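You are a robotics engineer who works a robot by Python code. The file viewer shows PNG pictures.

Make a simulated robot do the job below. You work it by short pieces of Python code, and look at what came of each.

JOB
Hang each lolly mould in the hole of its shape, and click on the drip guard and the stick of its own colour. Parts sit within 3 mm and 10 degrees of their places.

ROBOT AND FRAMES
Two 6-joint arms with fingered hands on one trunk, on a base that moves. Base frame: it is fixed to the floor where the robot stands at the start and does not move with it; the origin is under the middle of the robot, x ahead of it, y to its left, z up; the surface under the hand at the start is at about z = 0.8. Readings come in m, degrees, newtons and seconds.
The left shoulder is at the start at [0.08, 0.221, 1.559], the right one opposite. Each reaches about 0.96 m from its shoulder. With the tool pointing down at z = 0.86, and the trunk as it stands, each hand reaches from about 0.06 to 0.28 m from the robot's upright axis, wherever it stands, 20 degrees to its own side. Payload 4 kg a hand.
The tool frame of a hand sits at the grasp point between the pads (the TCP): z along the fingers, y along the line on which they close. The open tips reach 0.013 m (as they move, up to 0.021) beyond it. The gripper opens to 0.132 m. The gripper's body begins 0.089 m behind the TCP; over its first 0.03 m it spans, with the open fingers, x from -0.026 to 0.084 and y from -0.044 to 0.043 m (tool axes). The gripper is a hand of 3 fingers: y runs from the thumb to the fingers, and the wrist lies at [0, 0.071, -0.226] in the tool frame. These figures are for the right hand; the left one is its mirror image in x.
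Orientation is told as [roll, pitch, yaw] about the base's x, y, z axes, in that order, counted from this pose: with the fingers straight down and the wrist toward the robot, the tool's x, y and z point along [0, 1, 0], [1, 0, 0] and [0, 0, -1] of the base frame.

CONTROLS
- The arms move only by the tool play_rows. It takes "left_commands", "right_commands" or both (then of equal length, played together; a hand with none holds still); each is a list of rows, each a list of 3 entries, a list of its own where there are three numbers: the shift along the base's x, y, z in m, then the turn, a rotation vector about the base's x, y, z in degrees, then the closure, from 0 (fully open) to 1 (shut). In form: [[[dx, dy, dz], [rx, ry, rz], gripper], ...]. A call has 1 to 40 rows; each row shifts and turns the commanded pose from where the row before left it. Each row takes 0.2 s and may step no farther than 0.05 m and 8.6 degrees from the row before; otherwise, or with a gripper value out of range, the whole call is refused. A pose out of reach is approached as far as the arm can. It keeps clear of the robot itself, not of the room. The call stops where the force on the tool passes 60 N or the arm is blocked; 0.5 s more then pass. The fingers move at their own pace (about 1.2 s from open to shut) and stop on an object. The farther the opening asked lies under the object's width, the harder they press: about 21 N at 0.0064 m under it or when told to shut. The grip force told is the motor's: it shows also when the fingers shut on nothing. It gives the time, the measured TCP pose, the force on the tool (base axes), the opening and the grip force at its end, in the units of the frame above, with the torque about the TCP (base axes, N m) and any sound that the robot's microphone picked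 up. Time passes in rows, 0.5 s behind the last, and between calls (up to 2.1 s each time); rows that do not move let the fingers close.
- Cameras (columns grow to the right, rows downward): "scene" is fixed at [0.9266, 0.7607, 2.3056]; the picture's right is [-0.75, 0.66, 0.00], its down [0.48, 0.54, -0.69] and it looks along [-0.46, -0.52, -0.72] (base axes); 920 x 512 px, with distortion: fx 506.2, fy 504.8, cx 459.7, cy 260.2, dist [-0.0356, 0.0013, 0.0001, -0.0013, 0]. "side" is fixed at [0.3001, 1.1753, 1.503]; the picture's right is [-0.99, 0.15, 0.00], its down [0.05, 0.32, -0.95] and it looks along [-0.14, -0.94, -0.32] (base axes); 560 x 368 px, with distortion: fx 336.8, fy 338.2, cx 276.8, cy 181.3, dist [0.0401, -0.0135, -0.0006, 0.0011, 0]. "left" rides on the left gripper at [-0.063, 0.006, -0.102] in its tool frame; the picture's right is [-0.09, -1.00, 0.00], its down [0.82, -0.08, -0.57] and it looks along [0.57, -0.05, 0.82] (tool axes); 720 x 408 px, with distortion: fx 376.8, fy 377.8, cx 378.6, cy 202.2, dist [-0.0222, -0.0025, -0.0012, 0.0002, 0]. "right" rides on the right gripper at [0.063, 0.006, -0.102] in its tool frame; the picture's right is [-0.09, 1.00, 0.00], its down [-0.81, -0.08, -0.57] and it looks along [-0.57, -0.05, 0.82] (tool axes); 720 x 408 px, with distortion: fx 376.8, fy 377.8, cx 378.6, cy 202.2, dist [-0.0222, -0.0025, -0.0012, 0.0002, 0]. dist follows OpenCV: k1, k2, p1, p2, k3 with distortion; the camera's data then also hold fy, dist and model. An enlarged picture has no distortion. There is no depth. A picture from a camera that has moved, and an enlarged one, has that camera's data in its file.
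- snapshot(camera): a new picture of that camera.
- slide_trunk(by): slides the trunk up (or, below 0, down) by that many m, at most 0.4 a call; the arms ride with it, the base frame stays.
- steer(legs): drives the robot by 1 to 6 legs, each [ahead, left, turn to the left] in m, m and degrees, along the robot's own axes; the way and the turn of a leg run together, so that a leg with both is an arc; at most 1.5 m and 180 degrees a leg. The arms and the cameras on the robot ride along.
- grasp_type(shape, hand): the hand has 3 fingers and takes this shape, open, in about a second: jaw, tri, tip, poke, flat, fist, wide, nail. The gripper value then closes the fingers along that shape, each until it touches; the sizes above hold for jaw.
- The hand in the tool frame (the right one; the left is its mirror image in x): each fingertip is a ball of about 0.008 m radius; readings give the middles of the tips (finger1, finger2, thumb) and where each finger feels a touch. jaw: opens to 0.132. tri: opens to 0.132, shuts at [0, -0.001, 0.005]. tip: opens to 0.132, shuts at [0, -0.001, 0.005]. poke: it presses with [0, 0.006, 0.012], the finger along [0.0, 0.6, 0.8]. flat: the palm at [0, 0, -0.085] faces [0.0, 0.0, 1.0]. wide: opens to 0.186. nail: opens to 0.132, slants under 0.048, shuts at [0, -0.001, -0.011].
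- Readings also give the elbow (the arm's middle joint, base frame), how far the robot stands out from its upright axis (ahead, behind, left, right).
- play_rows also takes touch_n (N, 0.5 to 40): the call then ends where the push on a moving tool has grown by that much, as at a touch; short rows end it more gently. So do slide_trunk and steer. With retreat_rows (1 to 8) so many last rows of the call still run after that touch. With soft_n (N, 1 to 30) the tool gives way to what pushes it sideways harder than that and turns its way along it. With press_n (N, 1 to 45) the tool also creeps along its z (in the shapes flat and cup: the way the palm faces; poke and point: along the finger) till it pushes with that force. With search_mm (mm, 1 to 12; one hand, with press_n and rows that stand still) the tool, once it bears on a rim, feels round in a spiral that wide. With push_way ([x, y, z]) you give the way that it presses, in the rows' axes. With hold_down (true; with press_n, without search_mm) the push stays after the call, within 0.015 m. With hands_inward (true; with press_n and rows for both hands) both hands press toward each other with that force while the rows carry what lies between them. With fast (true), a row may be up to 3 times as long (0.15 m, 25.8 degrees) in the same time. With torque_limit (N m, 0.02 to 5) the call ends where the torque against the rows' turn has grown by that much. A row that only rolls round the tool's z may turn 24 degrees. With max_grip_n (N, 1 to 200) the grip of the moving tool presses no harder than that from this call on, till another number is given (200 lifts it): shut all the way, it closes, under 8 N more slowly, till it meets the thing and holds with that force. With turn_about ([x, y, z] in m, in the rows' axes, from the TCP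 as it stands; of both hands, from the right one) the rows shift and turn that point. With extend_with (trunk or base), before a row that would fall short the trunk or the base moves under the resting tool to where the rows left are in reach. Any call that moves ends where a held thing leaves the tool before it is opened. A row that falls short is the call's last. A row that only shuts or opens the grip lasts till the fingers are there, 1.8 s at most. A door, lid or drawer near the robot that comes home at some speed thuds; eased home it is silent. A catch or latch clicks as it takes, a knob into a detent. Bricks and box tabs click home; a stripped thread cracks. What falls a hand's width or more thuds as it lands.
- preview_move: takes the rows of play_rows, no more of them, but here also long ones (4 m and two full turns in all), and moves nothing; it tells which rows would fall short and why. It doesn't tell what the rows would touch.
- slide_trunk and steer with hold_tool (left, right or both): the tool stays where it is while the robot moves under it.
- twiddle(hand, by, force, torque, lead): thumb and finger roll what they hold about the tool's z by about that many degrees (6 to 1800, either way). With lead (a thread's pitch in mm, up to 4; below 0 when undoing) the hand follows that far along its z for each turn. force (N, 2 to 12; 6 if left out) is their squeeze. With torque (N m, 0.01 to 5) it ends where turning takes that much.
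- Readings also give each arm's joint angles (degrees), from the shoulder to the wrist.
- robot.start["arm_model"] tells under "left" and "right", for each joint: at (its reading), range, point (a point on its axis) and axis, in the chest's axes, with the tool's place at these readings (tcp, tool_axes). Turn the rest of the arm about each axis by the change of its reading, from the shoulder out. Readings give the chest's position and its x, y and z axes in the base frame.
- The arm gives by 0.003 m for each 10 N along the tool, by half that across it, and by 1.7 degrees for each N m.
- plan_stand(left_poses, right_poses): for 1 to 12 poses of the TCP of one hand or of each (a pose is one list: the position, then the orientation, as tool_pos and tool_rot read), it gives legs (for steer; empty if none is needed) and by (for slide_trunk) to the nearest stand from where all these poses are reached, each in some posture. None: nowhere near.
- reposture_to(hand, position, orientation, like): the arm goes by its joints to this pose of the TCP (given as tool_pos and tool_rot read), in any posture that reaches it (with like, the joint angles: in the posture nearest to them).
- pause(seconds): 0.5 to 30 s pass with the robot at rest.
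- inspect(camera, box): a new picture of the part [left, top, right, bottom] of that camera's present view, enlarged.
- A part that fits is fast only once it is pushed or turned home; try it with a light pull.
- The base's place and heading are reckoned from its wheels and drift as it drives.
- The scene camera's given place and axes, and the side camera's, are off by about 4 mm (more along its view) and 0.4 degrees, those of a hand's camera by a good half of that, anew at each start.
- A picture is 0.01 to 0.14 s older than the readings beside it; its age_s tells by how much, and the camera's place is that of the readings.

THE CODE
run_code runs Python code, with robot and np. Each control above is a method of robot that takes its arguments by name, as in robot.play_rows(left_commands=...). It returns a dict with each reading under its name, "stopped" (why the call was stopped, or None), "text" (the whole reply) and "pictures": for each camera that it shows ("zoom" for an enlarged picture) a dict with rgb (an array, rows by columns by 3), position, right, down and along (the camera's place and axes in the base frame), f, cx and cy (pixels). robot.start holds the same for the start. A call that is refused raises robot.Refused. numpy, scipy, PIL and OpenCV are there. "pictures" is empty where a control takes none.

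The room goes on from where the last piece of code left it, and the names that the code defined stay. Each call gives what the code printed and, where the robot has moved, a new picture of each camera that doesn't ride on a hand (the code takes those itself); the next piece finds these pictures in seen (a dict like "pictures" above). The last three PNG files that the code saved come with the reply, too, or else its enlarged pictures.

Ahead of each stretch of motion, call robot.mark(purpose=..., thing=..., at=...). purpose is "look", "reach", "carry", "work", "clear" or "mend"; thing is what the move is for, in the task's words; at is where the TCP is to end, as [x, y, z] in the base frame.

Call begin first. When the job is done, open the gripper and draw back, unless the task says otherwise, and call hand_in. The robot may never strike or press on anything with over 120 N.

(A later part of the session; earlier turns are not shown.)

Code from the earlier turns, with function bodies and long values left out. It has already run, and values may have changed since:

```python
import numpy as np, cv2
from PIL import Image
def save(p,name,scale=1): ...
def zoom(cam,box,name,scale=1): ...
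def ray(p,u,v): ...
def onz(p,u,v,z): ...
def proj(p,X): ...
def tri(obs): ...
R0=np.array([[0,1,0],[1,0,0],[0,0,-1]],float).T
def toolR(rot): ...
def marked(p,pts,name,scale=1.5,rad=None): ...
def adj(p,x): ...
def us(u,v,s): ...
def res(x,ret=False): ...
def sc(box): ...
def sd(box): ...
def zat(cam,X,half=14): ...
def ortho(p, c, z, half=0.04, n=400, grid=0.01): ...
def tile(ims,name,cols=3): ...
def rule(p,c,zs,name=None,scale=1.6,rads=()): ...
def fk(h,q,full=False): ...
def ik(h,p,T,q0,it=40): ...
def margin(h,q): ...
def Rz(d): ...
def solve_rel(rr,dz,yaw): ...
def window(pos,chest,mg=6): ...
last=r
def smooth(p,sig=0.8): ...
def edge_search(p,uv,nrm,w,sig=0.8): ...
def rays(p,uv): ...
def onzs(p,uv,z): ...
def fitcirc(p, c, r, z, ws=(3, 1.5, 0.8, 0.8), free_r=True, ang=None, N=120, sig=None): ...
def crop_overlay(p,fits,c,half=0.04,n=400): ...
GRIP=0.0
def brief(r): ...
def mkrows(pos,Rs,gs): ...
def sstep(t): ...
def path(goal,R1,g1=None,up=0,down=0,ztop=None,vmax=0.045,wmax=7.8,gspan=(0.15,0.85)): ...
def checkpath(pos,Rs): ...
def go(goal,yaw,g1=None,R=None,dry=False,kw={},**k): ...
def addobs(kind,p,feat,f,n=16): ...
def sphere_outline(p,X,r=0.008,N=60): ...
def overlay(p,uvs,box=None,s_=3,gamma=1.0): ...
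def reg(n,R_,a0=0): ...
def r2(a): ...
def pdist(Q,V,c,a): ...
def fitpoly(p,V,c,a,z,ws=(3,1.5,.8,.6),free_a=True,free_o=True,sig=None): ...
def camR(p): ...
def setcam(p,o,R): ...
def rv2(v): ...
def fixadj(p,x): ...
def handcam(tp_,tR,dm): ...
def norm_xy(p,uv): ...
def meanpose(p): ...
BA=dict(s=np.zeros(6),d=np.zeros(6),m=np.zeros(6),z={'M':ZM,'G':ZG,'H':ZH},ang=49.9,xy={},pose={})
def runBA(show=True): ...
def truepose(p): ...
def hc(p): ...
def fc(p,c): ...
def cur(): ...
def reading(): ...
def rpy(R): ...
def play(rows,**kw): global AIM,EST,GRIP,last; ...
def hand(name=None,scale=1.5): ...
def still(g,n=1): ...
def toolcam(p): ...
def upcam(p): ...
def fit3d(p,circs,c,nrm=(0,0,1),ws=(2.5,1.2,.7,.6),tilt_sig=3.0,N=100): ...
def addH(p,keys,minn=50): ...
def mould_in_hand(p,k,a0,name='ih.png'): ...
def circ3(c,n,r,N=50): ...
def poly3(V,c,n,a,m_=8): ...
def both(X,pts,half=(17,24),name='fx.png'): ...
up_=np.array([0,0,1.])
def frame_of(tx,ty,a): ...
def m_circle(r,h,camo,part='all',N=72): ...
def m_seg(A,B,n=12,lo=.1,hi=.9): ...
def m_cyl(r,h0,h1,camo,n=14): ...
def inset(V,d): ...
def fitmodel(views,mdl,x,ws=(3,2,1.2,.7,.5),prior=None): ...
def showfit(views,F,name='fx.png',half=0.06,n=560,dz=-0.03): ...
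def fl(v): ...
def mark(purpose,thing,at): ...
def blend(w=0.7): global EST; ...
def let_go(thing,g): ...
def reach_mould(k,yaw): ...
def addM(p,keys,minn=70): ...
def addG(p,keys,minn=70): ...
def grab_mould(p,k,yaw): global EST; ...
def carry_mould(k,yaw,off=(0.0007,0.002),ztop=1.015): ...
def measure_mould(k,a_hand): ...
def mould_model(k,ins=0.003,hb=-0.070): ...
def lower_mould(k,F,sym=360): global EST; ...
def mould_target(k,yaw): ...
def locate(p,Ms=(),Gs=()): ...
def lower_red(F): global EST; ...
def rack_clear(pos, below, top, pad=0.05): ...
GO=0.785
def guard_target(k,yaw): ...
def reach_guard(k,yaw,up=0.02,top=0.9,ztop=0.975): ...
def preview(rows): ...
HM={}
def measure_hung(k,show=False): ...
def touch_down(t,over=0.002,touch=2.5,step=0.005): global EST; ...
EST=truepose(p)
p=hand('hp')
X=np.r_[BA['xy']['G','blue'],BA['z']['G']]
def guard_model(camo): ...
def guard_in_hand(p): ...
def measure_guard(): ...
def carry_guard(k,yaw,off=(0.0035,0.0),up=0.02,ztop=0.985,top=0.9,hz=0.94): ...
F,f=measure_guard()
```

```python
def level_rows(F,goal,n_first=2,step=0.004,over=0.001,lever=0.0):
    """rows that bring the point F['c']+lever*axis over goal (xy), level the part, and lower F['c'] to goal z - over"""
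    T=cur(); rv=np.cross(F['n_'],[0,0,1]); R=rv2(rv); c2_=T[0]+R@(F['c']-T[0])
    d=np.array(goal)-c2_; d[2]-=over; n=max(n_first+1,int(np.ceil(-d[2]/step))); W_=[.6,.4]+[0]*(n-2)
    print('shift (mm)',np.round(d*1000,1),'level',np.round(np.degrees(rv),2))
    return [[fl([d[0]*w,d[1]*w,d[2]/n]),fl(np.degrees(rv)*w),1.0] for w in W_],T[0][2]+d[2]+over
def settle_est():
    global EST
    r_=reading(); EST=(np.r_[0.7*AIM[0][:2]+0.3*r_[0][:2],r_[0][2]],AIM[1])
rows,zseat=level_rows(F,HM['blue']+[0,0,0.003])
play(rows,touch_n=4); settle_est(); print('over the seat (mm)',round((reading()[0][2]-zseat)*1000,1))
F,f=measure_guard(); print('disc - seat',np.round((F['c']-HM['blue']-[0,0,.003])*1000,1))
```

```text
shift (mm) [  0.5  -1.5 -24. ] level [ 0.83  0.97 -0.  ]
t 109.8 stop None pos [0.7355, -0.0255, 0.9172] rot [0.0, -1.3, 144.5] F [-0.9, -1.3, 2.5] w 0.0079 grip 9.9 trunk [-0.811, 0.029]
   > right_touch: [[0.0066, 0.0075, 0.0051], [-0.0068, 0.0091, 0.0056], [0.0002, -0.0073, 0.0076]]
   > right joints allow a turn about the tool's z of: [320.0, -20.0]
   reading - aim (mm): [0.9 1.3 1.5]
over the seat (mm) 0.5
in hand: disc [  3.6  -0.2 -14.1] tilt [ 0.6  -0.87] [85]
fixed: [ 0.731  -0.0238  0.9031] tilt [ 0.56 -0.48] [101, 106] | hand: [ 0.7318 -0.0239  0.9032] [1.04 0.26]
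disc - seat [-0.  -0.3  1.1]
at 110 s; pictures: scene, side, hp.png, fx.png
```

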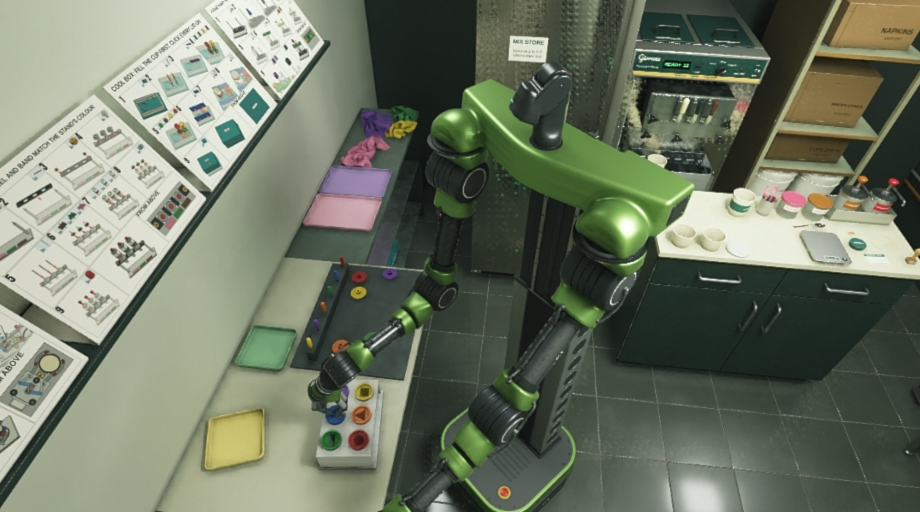

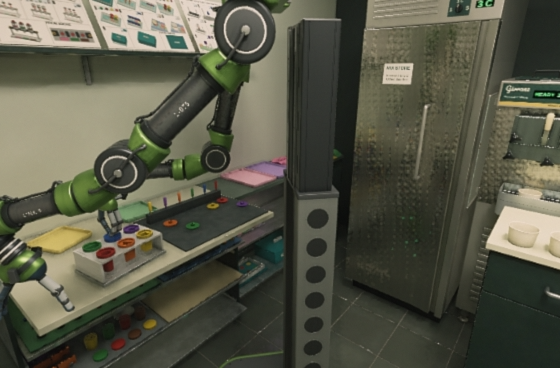

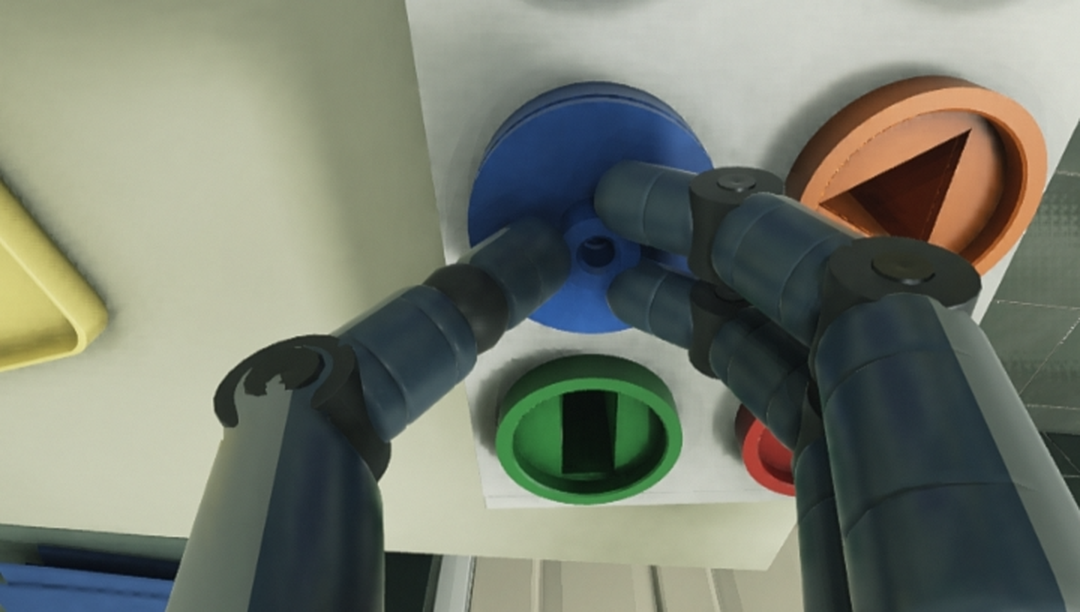

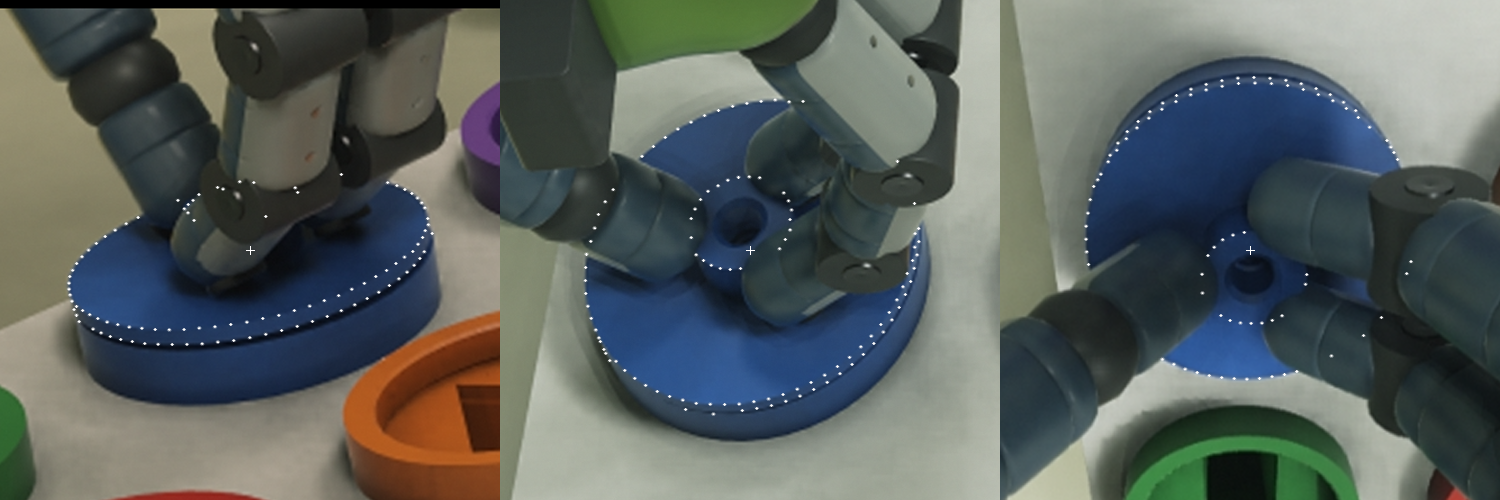

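```python
mark("work","press the blue drip guard home",cur()[0]-[0,0,0.001])
play([[[0,0,-0.001],[0,0,0],1.0] for _ in range(6)],touch_n=22); settle_est()
F,f=measure_guard(); print('disc - seat',np.round((F['c']-HM['blue']-[0,0,.003])*1000,1))
```

```text
t 111.2 stop None pos [0.7359, -0.0271, 0.9155] rot [-0.2, -0.9, 144.5] F [-2.2, 0.2, 13.3] w 0.0088 grip 10.3 trunk [-0.811, 0.029]
   > right_touch: [[0.008, 0.0081, 0.0063], [-0.0081, 0.0107, 0.0076], [-0.0004, -0.008, 0.01]]
   > right joints allow a turn about the tool's z of: [320.0, -20.0]
   > heard: snap
   reading - aim (mm): [ 1.  -0.7  4.3]
in hand: disc [  4.2  -0.2 -13.7] tilt [ 0.38 -0.91] [76]
fixed: [ 0.7312 -0.0238  0.9021] tilt [ 0.28 -0.58] [97, 96] | hand: [ 0.7317 -0.0238  0.9019] [1.24 0.17]
disc - seat [ 0.2 -0.3  0. ]
at 111 s; pictures: scene, side, hp.png, fx.png
```

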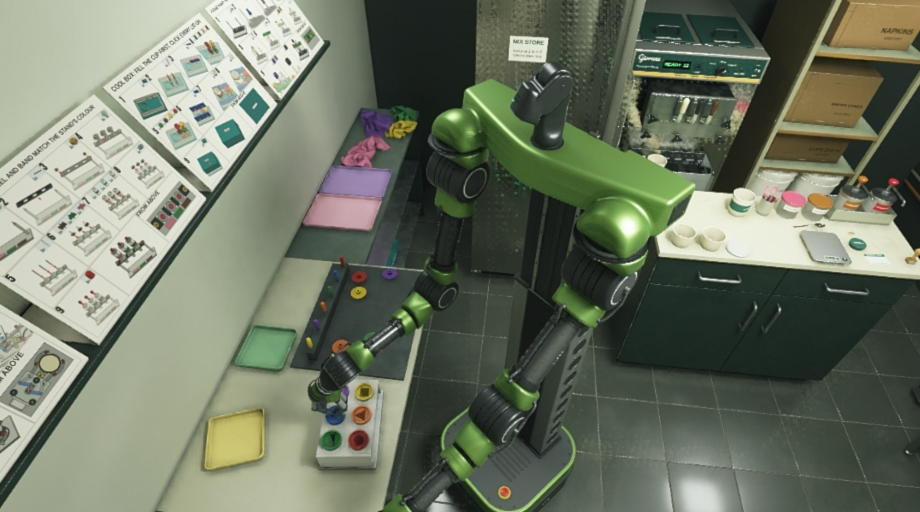

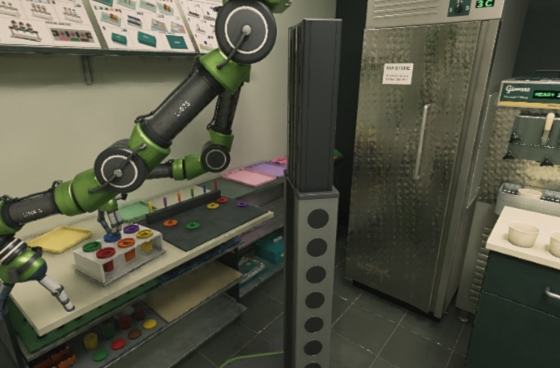

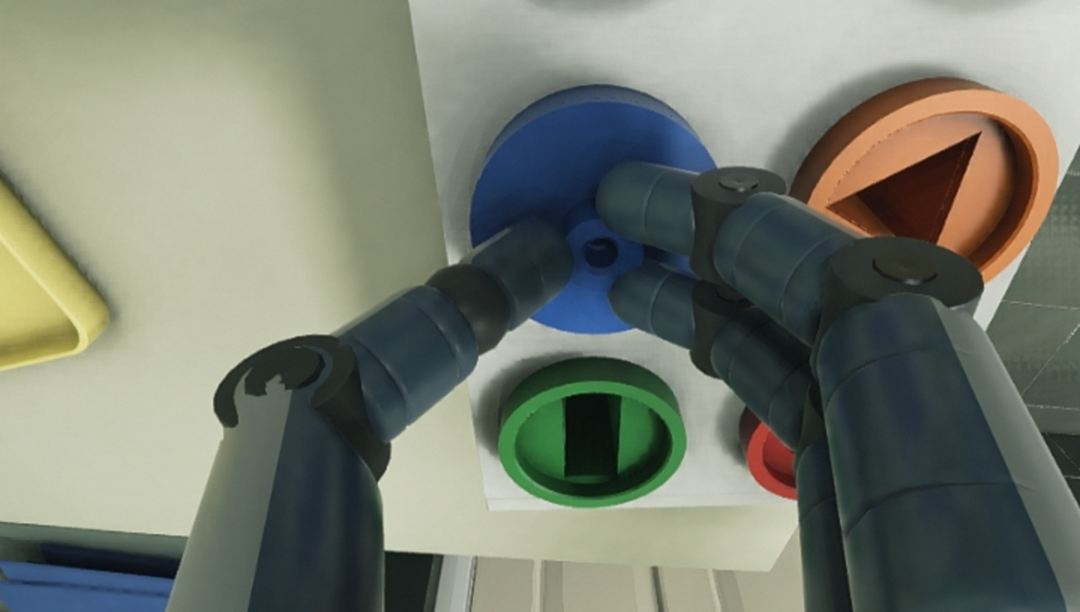

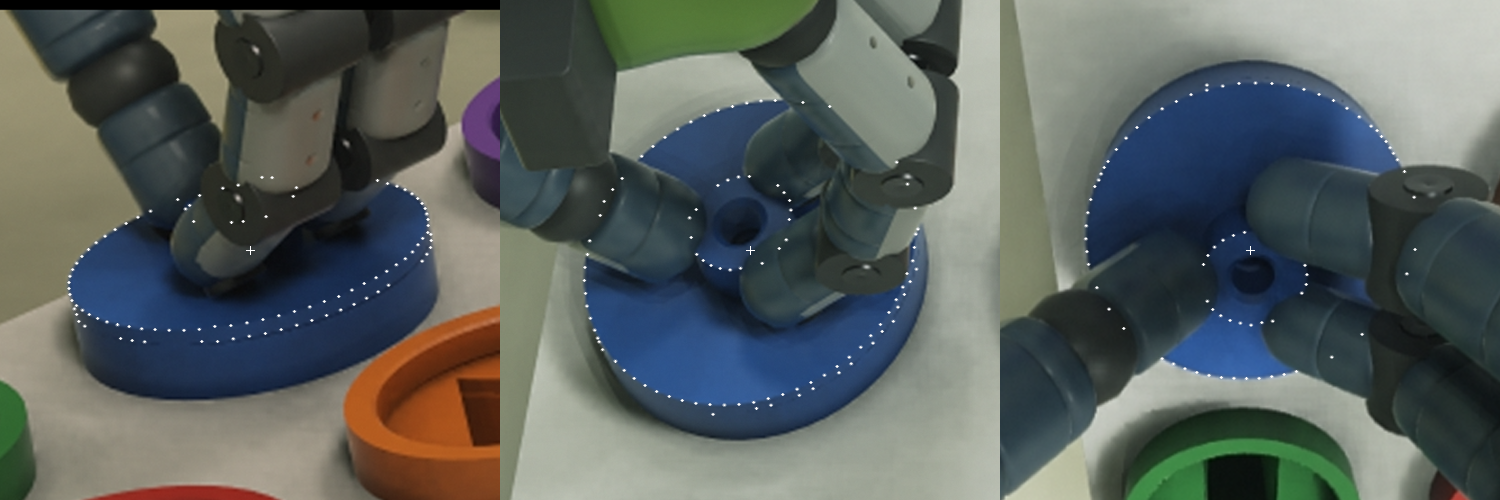

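```python
def pull_check(k,lift=0.003,name='pull.png'):
    global EST
    pre=max(0,last['right_contact_force'][2])*0.0003
    mark("work","light pull on the "+k+" part to check its click",cur()[0]+[0,0,lift])
    EST=(cur()[0]-[0,0,pre],cur()[1]); dz=pre+lift
    play([[fl([0,0,dz/2]),[0,0,0],1.0]]*2+still(1.0,2)); blend()
    X=HM[k]; a=fc(zat('side',X+[0,0,0.003],11),'d')
    Image.fromarray(overlay(a,[proj(a,circ3(X+[0,0,.003],up_,.0295)),proj(a,circ3(X-[0,0,.011],up_,.0295))],s_=1.8,gamma=0.7)).save(name); return a
a=pull_check('blue')
```

```text
t 112.1 stop None pos [0.7351, -0.0258, 0.9149] rot [0.0, -1.3, 144.5] F [0.6, 0.9, 0.7] w 0.0086 grip 10.4 trunk [-0.811, 0.029]
   > right_mean force: [-1.3, 0.65, 1.66]
   > right_touch: [[0.0068, 0.0078, 0.0049], [-0.0075, 0.0091, 0.0052], [-0.0002, -0.0048, 0.0054]]
   > right joints allow a turn about the tool's z of: [320.0, -20.0]
   reading - aim (mm): [-0.1  0.8 -3.6]
at 112 s; pictures: scene, side, pull.png
```

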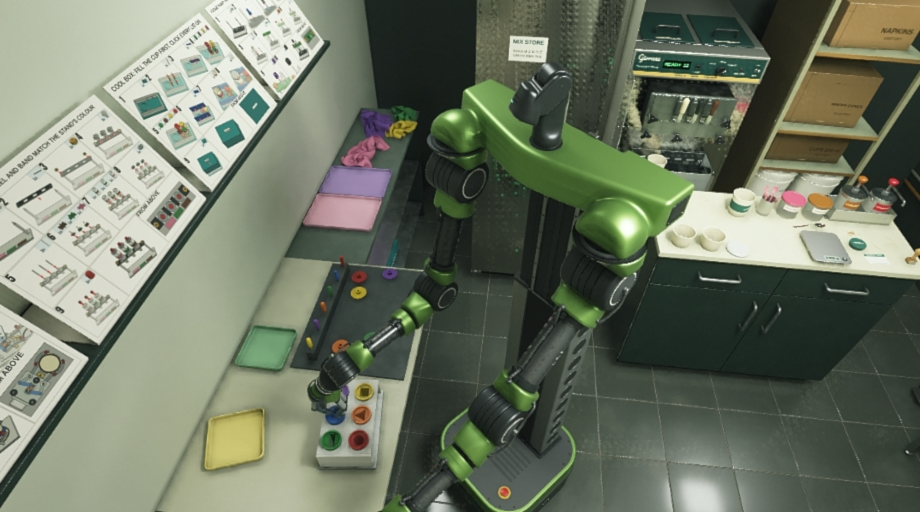

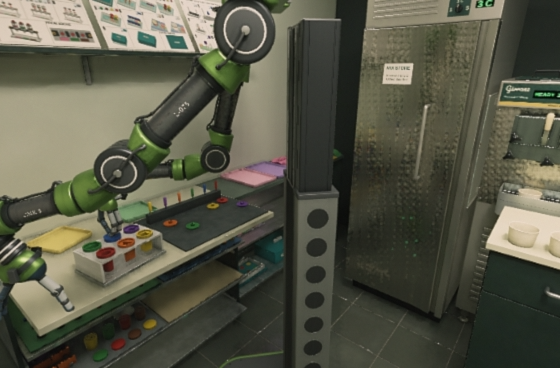

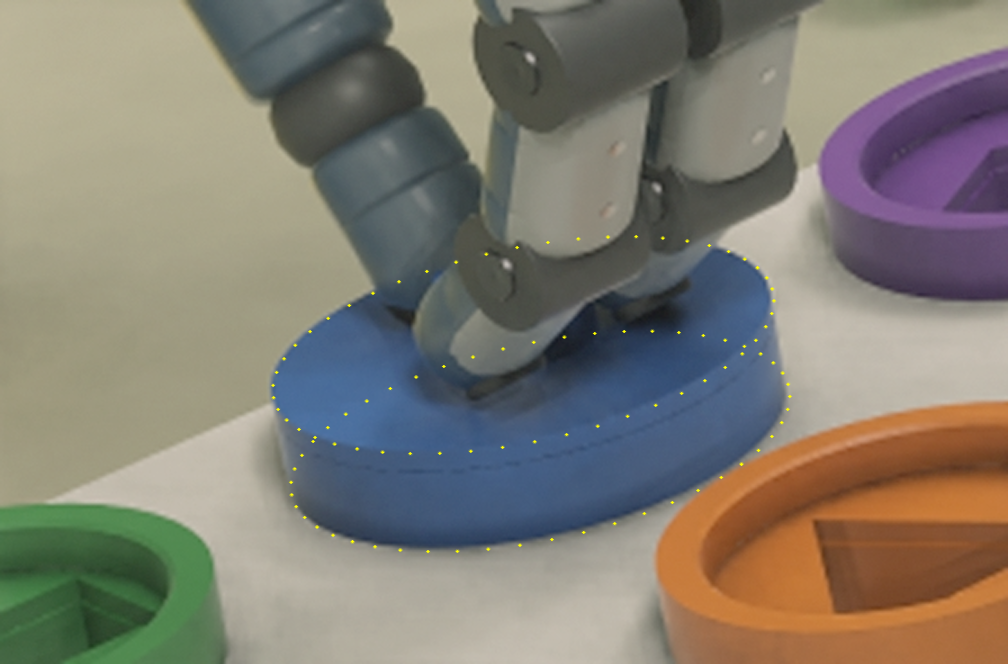

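```python
EST=(np.r_[cur()[0][:2],0.916],cur()[1])
play([[[0,0,0.0035],[0,0,0],1.0]]+still(1.0,2)); blend()
def side_check(k,name='pull.png',dz=0.003,half=11):
    X=HM[k]; a=fc(zat('side',X+[0,0,dz],half),'d')
    Image.fromarray(overlay(a,[proj(a,circ3(X+[0,0,.003],up_,.0295)),proj(a,circ3(X-[0,0,.011],up_,.0295))],s_=1.6,gamma=0.7)).save(name); return a
a=side_check('blue')
```

```text
t 112.8 stop None pos [0.7328, -0.0272, 0.9193] rot [0.0, -1.4, 144.5] F [-0.1, 0.2, -0.5] w 0.0085 grip 10.5 trunk [-0.811, 0.029]
   > right_mean force: [0.17, -0.04, -0.32]
   > right_touch: [[0.007, 0.0081, 0.0044], [-0.0069, 0.0097, 0.0049], [-0.0003, -0.0042, 0.0041]]
   > right joints allow a turn about the tool's z of: [130.0, -20.0]
   reading - aim (mm): [-2.4 -0.8 -0.2]
at 113 s; pictures: scene, side, pull.png
```

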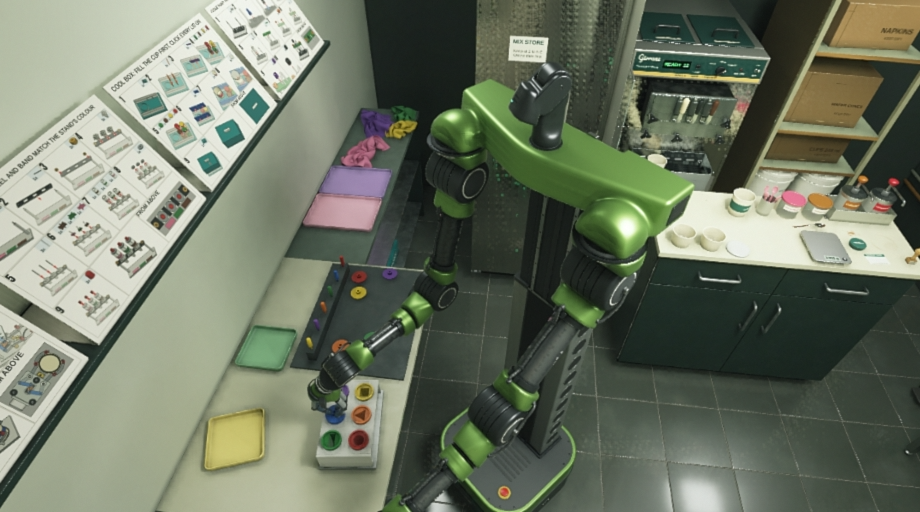

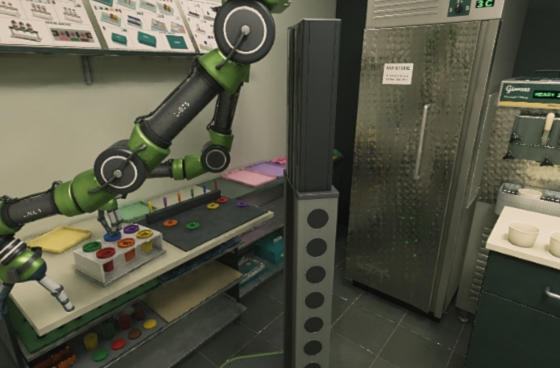

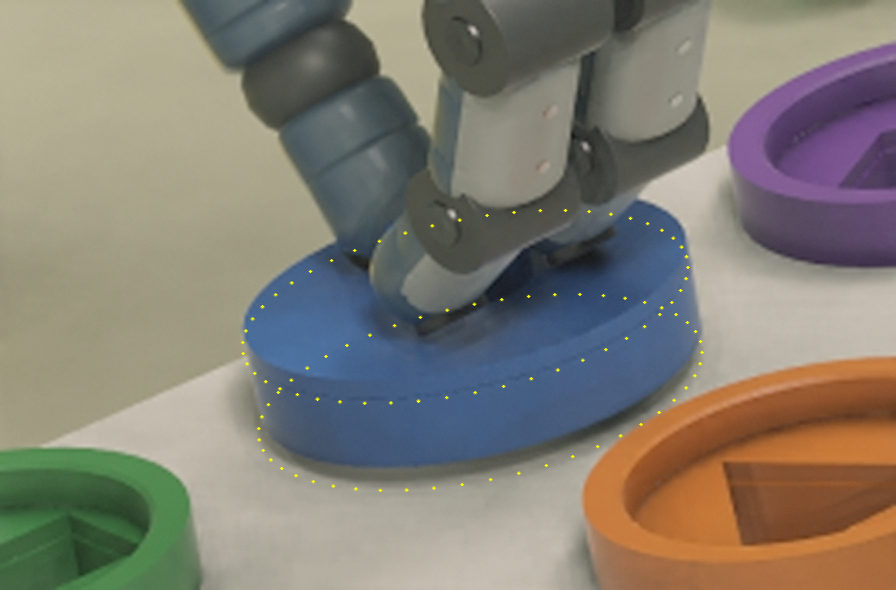

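```python
def set_and_go(thing,g,dz=-0.0027):
    mark("clear",thing,cur()[0]+[0,0,dz]); play([[fl([0,0,dz]),[0,0,0],1.0]]+still(1.0,1)+still(g,1)); blend(0.5)
def reach_guard(k,yaw,up=0.015,top=0.913,ztop=0.985,hz=0.024):
    t=guard_target(k,yaw); mark("reach",k+" drip guard",t)
    pos,Rs,gs=path(t+[0,0,hz],toolR([0,0,yaw]),GO,up=up,ztop=ztop); ck=checkpath(pos,Rs); cl=rack_clear(pos,0.015,top,0.035); rows=mkrows(pos,Rs,gs)+still(GO,1)
    pv=preview(rows+[[[0,0,-hz],[0,0,0],GO]]); print(len(rows),ck,'clear',cl,pv); assert ck[0]>2 and cl>0.006 and pv.startswith('every')
    play(rows); blend(); return hand('hp')
def grab_guard(p,k,yaw):
    global EST
    EST=truepose(p); touch_down(guard_target(k,yaw),over=0.0015)
    play(still(1.0,3),max_grip_n=10); blend(); assert 0.005<last['right_width']<0.013 and '-,' not in str(last['right_touch']).replace("'",'')
set_and_go("blue drip guard",GO)
p=reach_guard('green',85); locate(p,[],['green'])
grab_guard(p,'green',85); print(last['right_touch'])
carry_guard('green',145,up=0.03,top=0.913,ztop=0.995)
F,f=measure_guard(); print('mould',HM['green'])
```

```text
t 114.4 stop None pos [0.7342, -0.027, 0.9176] rot [0.0, -1.4, 144.5] F [1.0, 0.1, 1.0] w 0.0276 grip 0.0 trunk [-0.811, 0.029]
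   > right_mean force: [0.2, 0.03, -0.13]
   > right joints allow a turn about the tool's z of: [320.0, -20.0]
   reading - aim (mm): [-0.3 -0.4  0.9]
13 (np.float64(37.0), np.float64(80.6), array([  34.,  -14.,    0.,   93.,  -39.,  -62., -106.])) clear 0.0186 every row is in reach
t 117.4 stop None pos [0.4651, -0.2387, 0.8563] rot [0.4, 0.1, 85.5] F [0.7, 0.1, -1.0] w 0.0283 grip 0.0 trunk [-0.811, 0.029]
   > right joints allow a turn about the tool's z of: [100.0, -40.0]
   reading - aim (mm): [-1.7 -0.1  1.3]
G green [-0.4 -0.5  0. ] 111 0.12
true - est (mm) [0.2 0.2 0.6]
t 119.4 stop stopped in row 6 (right hand): the force on the tool changed by as much as was asked; the commanded pose now lies on the row's line, as far along as the tool got pos [0.4664, -0.2378, 0.8315] rot [0.5, 0.0, 85.4] F [0.5, 0.4, -0.3] w 0.0286 grip 0.0 trunk [-0.811, 0.029]
   > right_touch: [-, [-0.0162, 0.021, 0.0132], -]
   > right joints allow a turn about the tool's z of: [300.0, -40.0]
   > stopped in row 6 (right hand): the force on the tool changed by as much as was asked; the commanded pose now lies on the row's line, as far along as the tool got
   reading - aim (mm): [-0.4  0.9  2.1]
z - target (mm) 0.6
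t 120.9 stop None pos [0.4668, -0.2374, 0.8317] rot [0.5, -0.1, 85.4] F [0.3, 1.1, 2.5] w 0.0107 grip 3.6 trunk [-0.811, 0.029]
   > right_mean force: [-0.04, -0.01, 1.53]
   > right_touch: [[0.0077, 0.0074, 0.0121], -, [0.0002, -0.0098, 0.004]]
   > right joints allow a turn about the tool's z of: [300.0, -40.0]
   reading - aim (mm): [0.1 1.  0.2]
[[0.0077, 0.0074, 0.0121], None, [0.0002, -0.0098, 0.004]]
17 (np.float64(35.8), np.float64(71.2), array([ -11.,   17.,    0.,   71.,  -31.,  -62., -126.])) clear 0.0159 every row is in reach
t 124.9 stop None pos [0.7854, 0.0337, 0.9408] rot [-0.3, 0.3, 144.9] F [-0.7, -0.4, 0.2] w 0.0114 grip 7.3 trunk [-0.811, 0.029]
   > right_touch: [[0.0056, 0.002, 0.0046], [-0.0081, 0.0069, 0.0042], [-0.0011, -0.008, 0.0035]]
   > right joints allow a turn about the tool's z of: [120.0, -30.0]
   reading - aim (mm): [0.5 0.1 0.8]
in hand: disc [  0.5  -2.2 -13.7] tilt [-0.83 -0.35] [93]
fixed: [0.786  0.0359 0.9263] tilt [-0.63 -1.22] [108, 105] | hand: [0.7859 0.0357 0.9266] [ 0.75 -0.21]
mould [0.782  0.0356 0.8989]
at 125 s; pictures: scene, side, hp.png, fx.png
```

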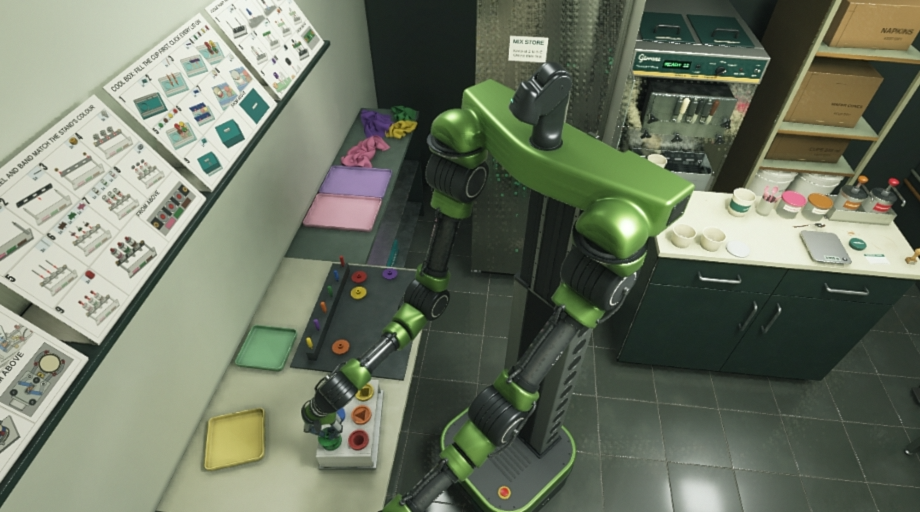

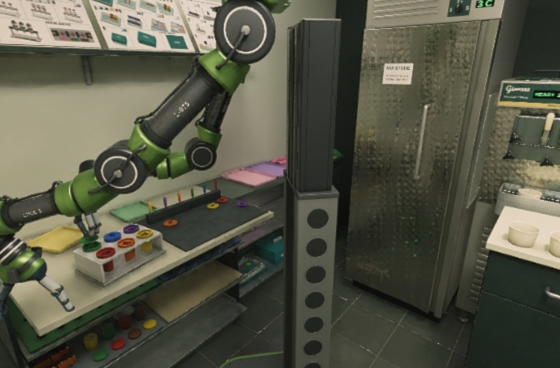

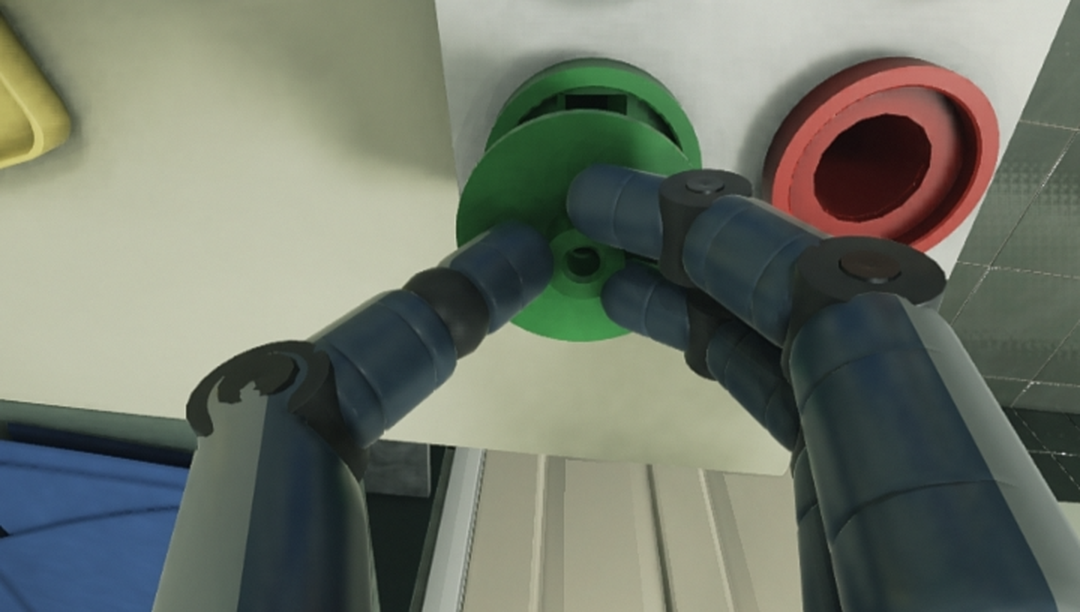

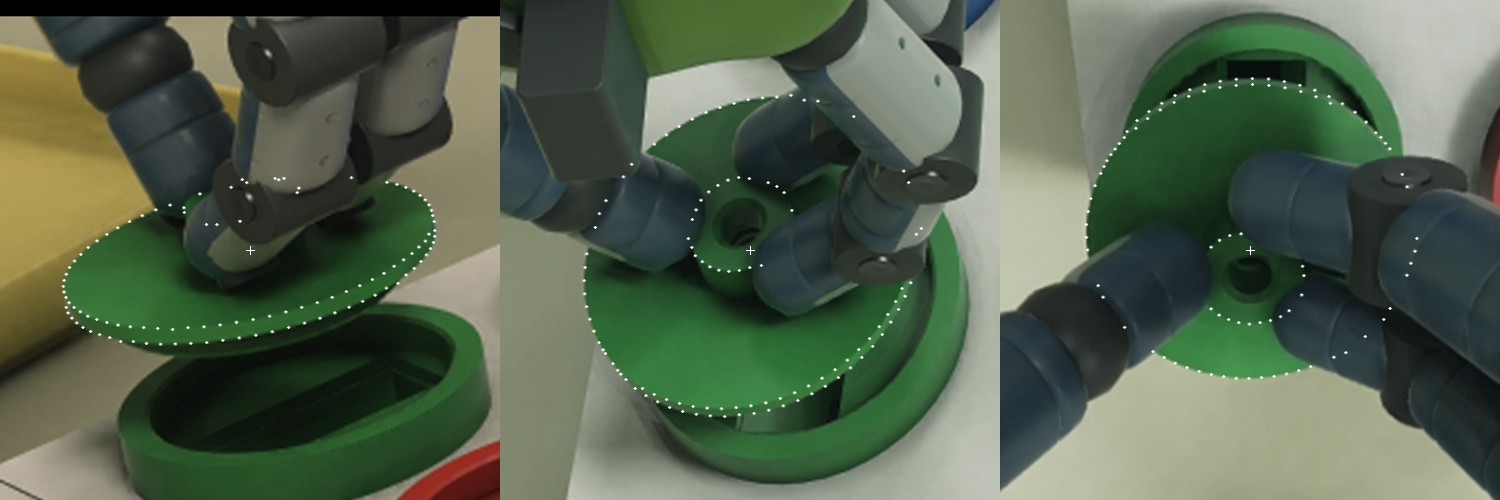

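```python
def heard(r): return [l for l in r['text'].split('\n') if l.startswith('heard')]
def seat_guard(k,F):
    global EST
    rows,zseat=level_rows(F,HM[k]+[0,0,0.003])
    play(rows,touch_n=6); over=reading()[0][2]-zseat; print('over the seat (mm)',round(over*1000,1)); H_=heard(last)
    assert last['stopped'] is None or over<0.0035, 'stopped early'
    assert over<0.004
    cz=AIM[0][2] if last['stopped'] is None else reading()[0][2]
    EST=(np.r_[(0.7*AIM[0]+0.3*reading()[0])[:2],cz],AIM[1])
    mark("work","press the "+k+" drip guard home",[*EST[0][:2],zseat])
    dz=zseat-0.007-cz
    play([[fl([0,0,dz/6]),[0,0,0],1.0] for _ in range(6)],touch_n=25); H_+=heard(last); print('HEARD',H_)
    EST=AIM if last['stopped'] is None else (reading()[0],AIM[1])
    return H_,zseat
def pull(k,zseat,what):
    dz=zseat+0.0035-cur()[0][2]; mark("work","light pull on the "+k+" "+what+" to check its click",[*cur()[0][:2],zseat+0.0035])
    play([[fl([0,0,dz/3]),[0,0,0],1.0]]*3+still(1.0,2)); blend()
H_,zs=seat_guard('green',F); assert H_
pull('green',zs,'drip guard'); a=side_check('green')
```

```text
shift (mm) [ -3.8  -0.  -25.3] level [-1.22  0.63  0.  ]
t 126.9 stop None pos [0.7811, 0.034, 0.9162] rot [1.2, 0.5, 144.8] F [0.0, -0.4, 4.5] w 0.0114 grip 9.9 trunk [-0.811, 0.029]
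   > right_touch: [[0.0057, 0.0023, 0.0039], [-0.009, 0.007, 0.0055], [-0.0012, -0.0073, 0.0034]]
   > right joints allow a turn about the tool's z of: [90.0, -30.0]
   reading - aim (mm): [-0.1  0.4  1.2]
over the seat (mm) 0.2
t 128.3 stop None pos [0.7833, 0.0336, 0.9147] rot [1.2, 0.7, 144.9] F [-3.1, -0.9, 13.0] w 0.0114 grip 9.8 trunk [-0.811, 0.029]
   > right_touch: [[0.0062, 0.0032, 0.0047], [-0.0108, 0.0082, 0.007], [-0.0014, -0.01, 0.0057]]
   > right joints allow a turn about the tool's z of: [80.0, -30.0]
   > heard: snap
   reading - aim (mm): [ 2.1 -0.1  5.7]
HEARD ['heard: snap']
t 129.6 stop None pos [0.7826, 0.0315, 0.9205] rot [1.3, 0.4, 144.9] F [-0.9, 0.4, 0.3] w 0.0099 grip 6.9 trunk [-0.811, 0.029]
   > right_mean force: [-0.37, 0.41, -0.41]
   > right_touch: [[0.0055, 0.0022, 0.0042], [-0.008, 0.0075, 0.0047], [-0.0017, -0.009, 0.0049]]
   > right joints allow a turn about the tool's z of: [90.0, -30.0]
   reading - aim (mm): [ 1.4 -2.2  1. ]
at 130 s; pictures: scene, side, pull.png
```

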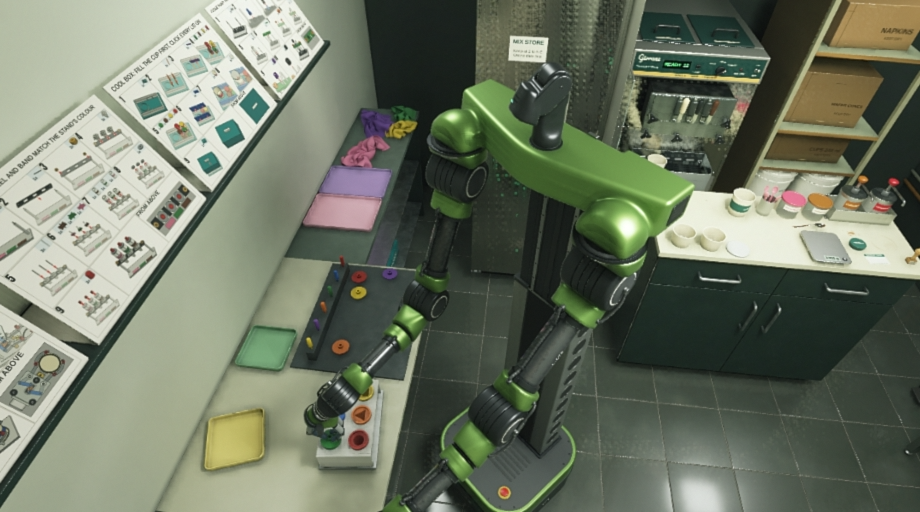

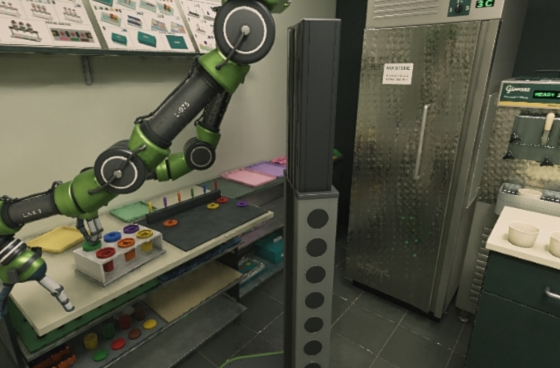

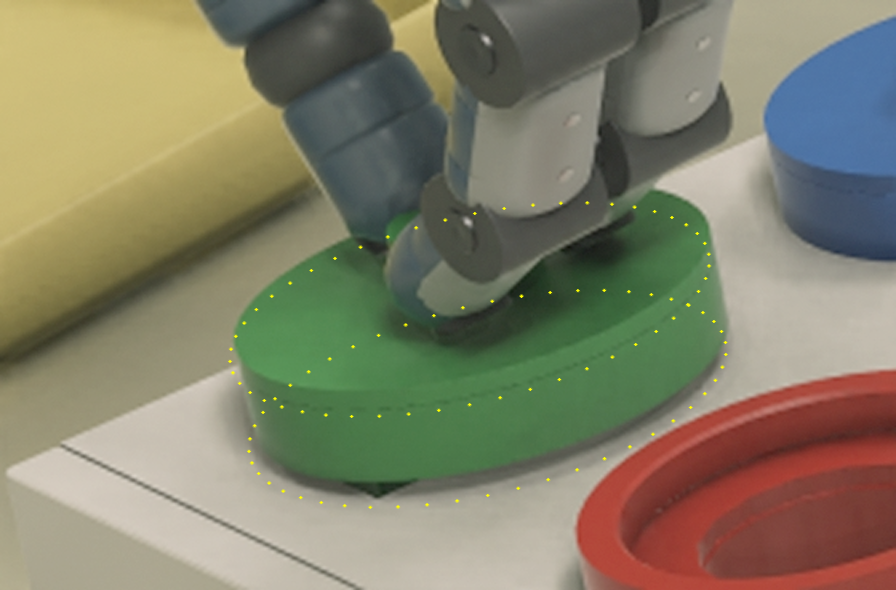

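```python
def grab_guard(p,k,yaw):
    global EST
    EST=truepose(p); touch_down(guard_target(k,yaw),over=0.0015)
    play(still(1.0,5),max_grip_n=10); blend()
    assert 0.005<last['right_width']<0.013 and all(t is not None for t in last['right_touch']) and last['right_finger_force']>4
set_and_go("green drip guard",GO,-0.003)
p=reach_guard('orange',70); locate(p,[],['orange'])
grab_guard(p,'orange',70)
carry_guard('orange',148,off=(0.0025,0),up=0.03,top=0.913,ztop=0.995)
F,f=measure_guard(); print('mould',HM['orange'])
```

```text
t 131.1 stop None pos [0.7815, 0.0322, 0.9173] rot [1.3, 0.4, 144.9] F [0.4, 1.0, 0.0] w 0.0292 grip 0.1 trunk [-0.811, 0.029]
   > right_mean force: [-0.38, 0.29, 0.14]
   > right joints allow a turn about the tool's z of: [90.0, -30.0]
   reading - aim (mm): [-0.1 -0.9  0.5]
15 (np.float64(32.5), np.float64(68.3), array([ 30.,   5.,   0.,  73., -41., -74., -90.])) clear 0.0173 every row is in reach
t 134.4 stop None pos [0.5697, -0.2813, 0.8558] rot [-0.1, -0.4, 69.8] F [0.0, -0.4, -0.3] w 0.0296 grip 0.1 trunk [-0.811, 0.029]
   > right joints allow a turn about the tool's z of: [280.0, -60.0]
   reading - aim (mm): [1.5 1.2 0.9]
G orange [ 0.1 -0.5  0. ] 98 0.16
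true - est (mm) [ 1.4  0.5 -0.8]
t 136.3 stop stopped in row 5 (right hand): the force on the tool changed by as much as was asked; the commanded pose now lies on the row's line, as far along as the tool got pos [0.5682, -0.2823, 0.8328] rot [0.0, -0.3, 69.7] F [-0.9, 0.4, 1.9] w 0.0285 grip 0.1 trunk [-0.811, 0.029]
   > right_touch: [-, -, [0.0, -0.0256, 0.0148]]
   > right joints allow a turn about the tool's z of: [280.0, -60.0]
   > stopped in row 5 (right hand): the force on the tool changed by as much as was asked; the commanded pose now lies on the row's line, as far along as the tool got
   reading - aim (mm): [0.  0.3 3.3]
z - target (mm) 1.8
t 138.0 stop None pos [0.568, -0.2821, 0.8325] rot [0.0, -0.4, 69.7] F [0.1, 0.1, 0.7] w 0.0089 grip 10.1 trunk [-0.811, 0.029]
   > right_mean force: [-0.03, 0.11, 1.49]
   > right_touch: [[0.0063, 0.0098, 0.0072], [-0.0074, 0.0125, 0.0047], [0.0, -0.0016, 0.0045]]
   > right joints allow a turn about the tool's z of: [280.0, -60.0]
   reading - aim (mm): [-0.2  0.4 -0.3]
16 (np.float64(32.3), np.float64(68.6), array([ -12.,   -1.,    0.,   95.,  -29.,  -65., -131.])) clear 0.0166 every row is in reach
t 141.5 stop None pos [0.6717, 0.0229, 0.9381] rot [-0.1, 0.2, 147.9] F [0.5, 0.4, 0.0] w 0.0088 grip 9.9 trunk [-0.811, 0.029]
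   > right_touch: [[0.0054, 0.0097, 0.0051], [-0.0082, 0.0134, 0.0051], [0.0007, -0.0019, 0.0039]]
   > right joints allow a turn about the tool's z of: [80.0, -30.0]
   reading - aim (mm): [-2.2 -1.2 -1.9]
in hand: disc [  5.9  -2.  -13.5] tilt [ 2.17 -1.06] [92]
fixed: [0.6678 0.0271 0.9239] tilt [-1.96  1.37] [106, 107] | hand: [0.6693 0.0285 0.9259] [-1.34  2.05]
mould [0.6717 0.0254 0.8991]
at 142 s; pictures: scene, side, hp.png, fx.png
```

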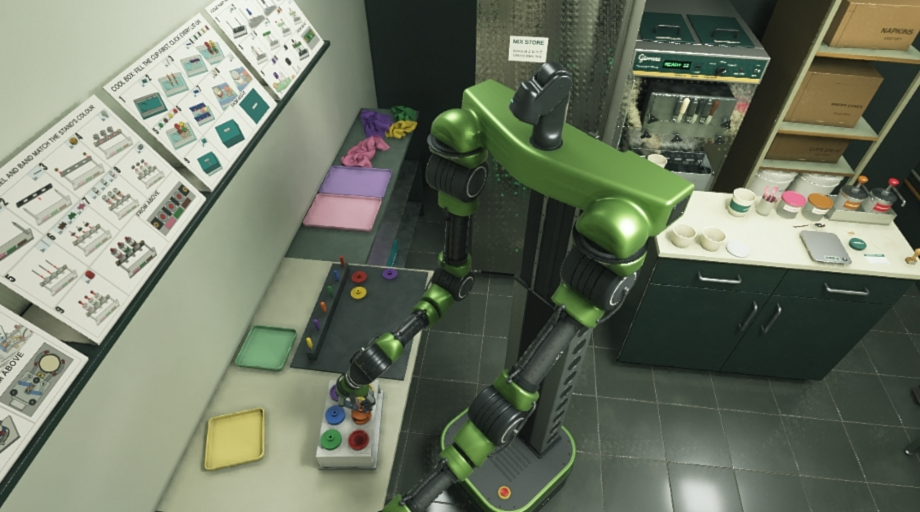

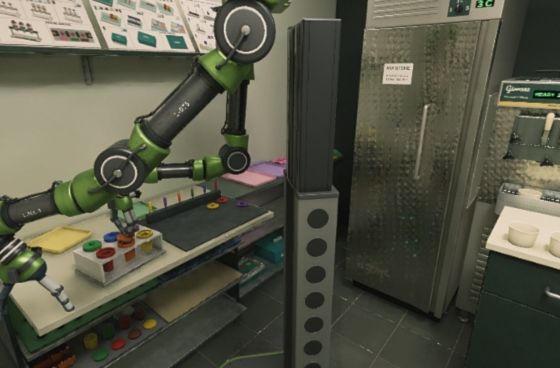

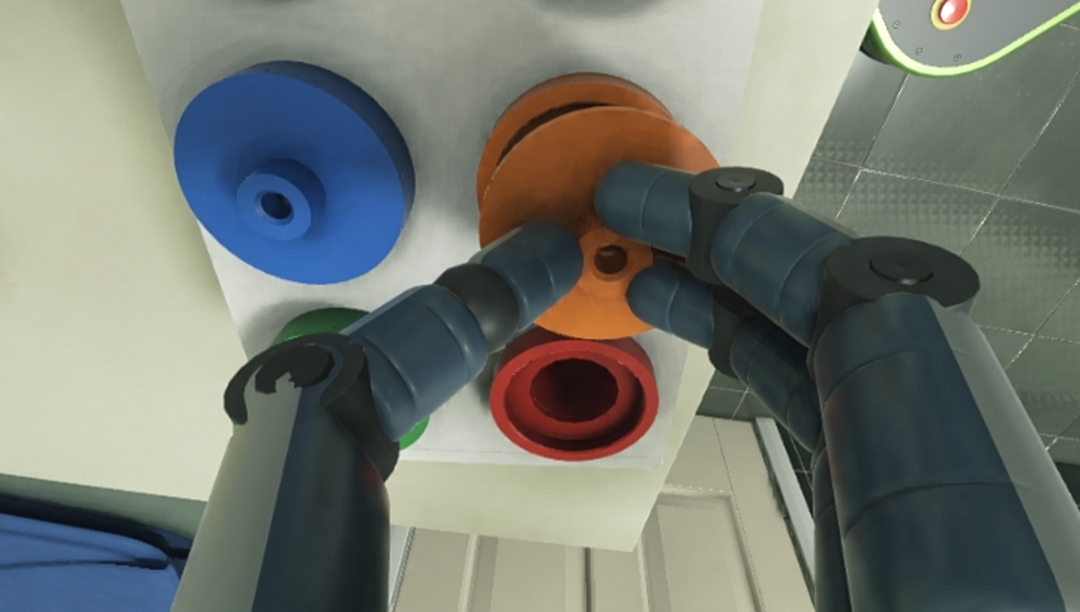

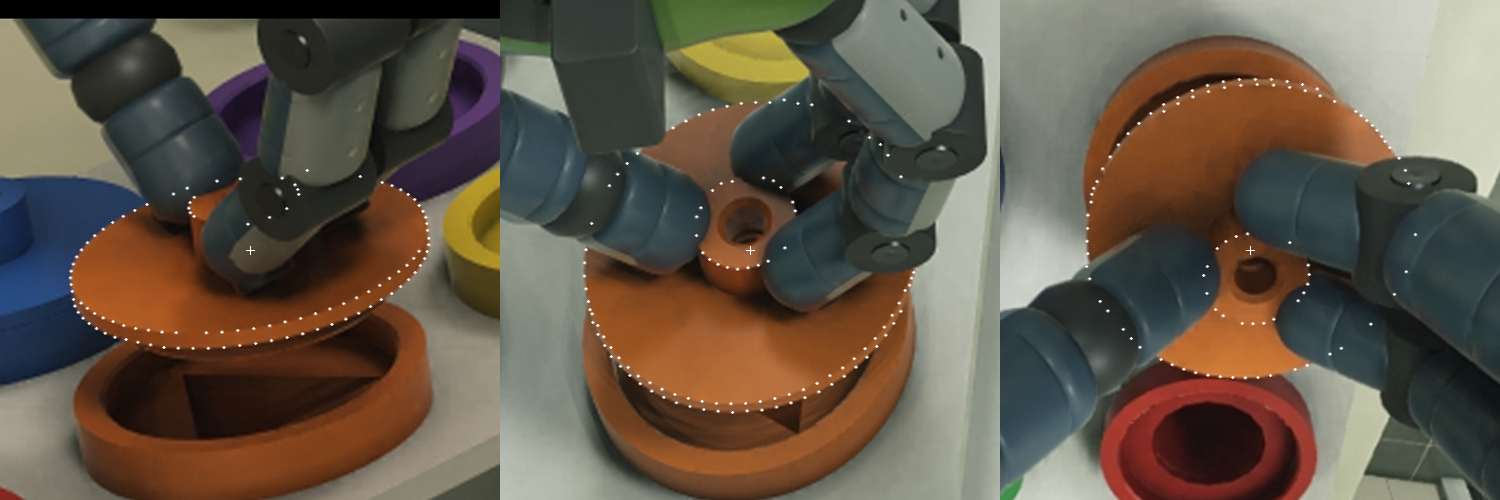

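```python
H_,zs=seat_guard('orange',F); assert H_
pull('orange',zs,'drip guard'); a=side_check('orange')
```

```text
shift (mm) [  4.4  -2.  -23. ] level [ 1.37  1.96 -0.  ]
t 143.4 stop None pos [0.676, 0.0214, 0.9171] rot [-0.1, -2.3, 147.9] F [1.1, 0.2, 2.9] w 0.0081 grip 8.4 trunk [-0.811, 0.029]
   > right_touch: [[0.0055, 0.0093, 0.0052], [-0.0084, 0.0129, 0.0051], [0.0002, -0.0049, 0.0071]]
   > right joints allow a turn about the tool's z of: [90.0, -30.0]
   reading - aim (mm): [-1.7 -0.3  0.7]
over the seat (mm) -0.3
t 144.9 stop None pos [0.6766, 0.0209, 0.916] rot [-0.1, -2.1, 148.0] F [-1.7, -0.9, 11.1] w 0.0081 grip 9.7 trunk [-0.811, 0.029]
   > right_touch: [[0.008, 0.0097, 0.007], [-0.008, 0.0126, 0.0036], [-0.0001, -0.0059, 0.0092]]
   > right joints allow a turn about the tool's z of: [100.0, -30.0]
   > heard: snap
   reading - aim (mm): [-0.6 -0.7  5.6]
HEARD ['heard: snap']
t 145.9 stop None pos [0.6763, 0.0213, 0.9202] rot [0.0, -2.4, 147.9] F [0.2, 0.3, -0.3] w 0.0079 grip 9.4 trunk [-0.811, 0.029]
   > right_mean force: [0.08, 0.02, -0.23]
   > right_touch: [[0.0062, 0.009, 0.0052], [-0.0069, 0.0138, 0.0045], [0.0, -0.0031, 0.0042]]
   > right joints allow a turn about the tool's z of: [90.0, -30.0]
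   reading - aim (mm): [-0.9 -0.3 -0.7]
at 146 s; pictures: scene, side, pull.png
```

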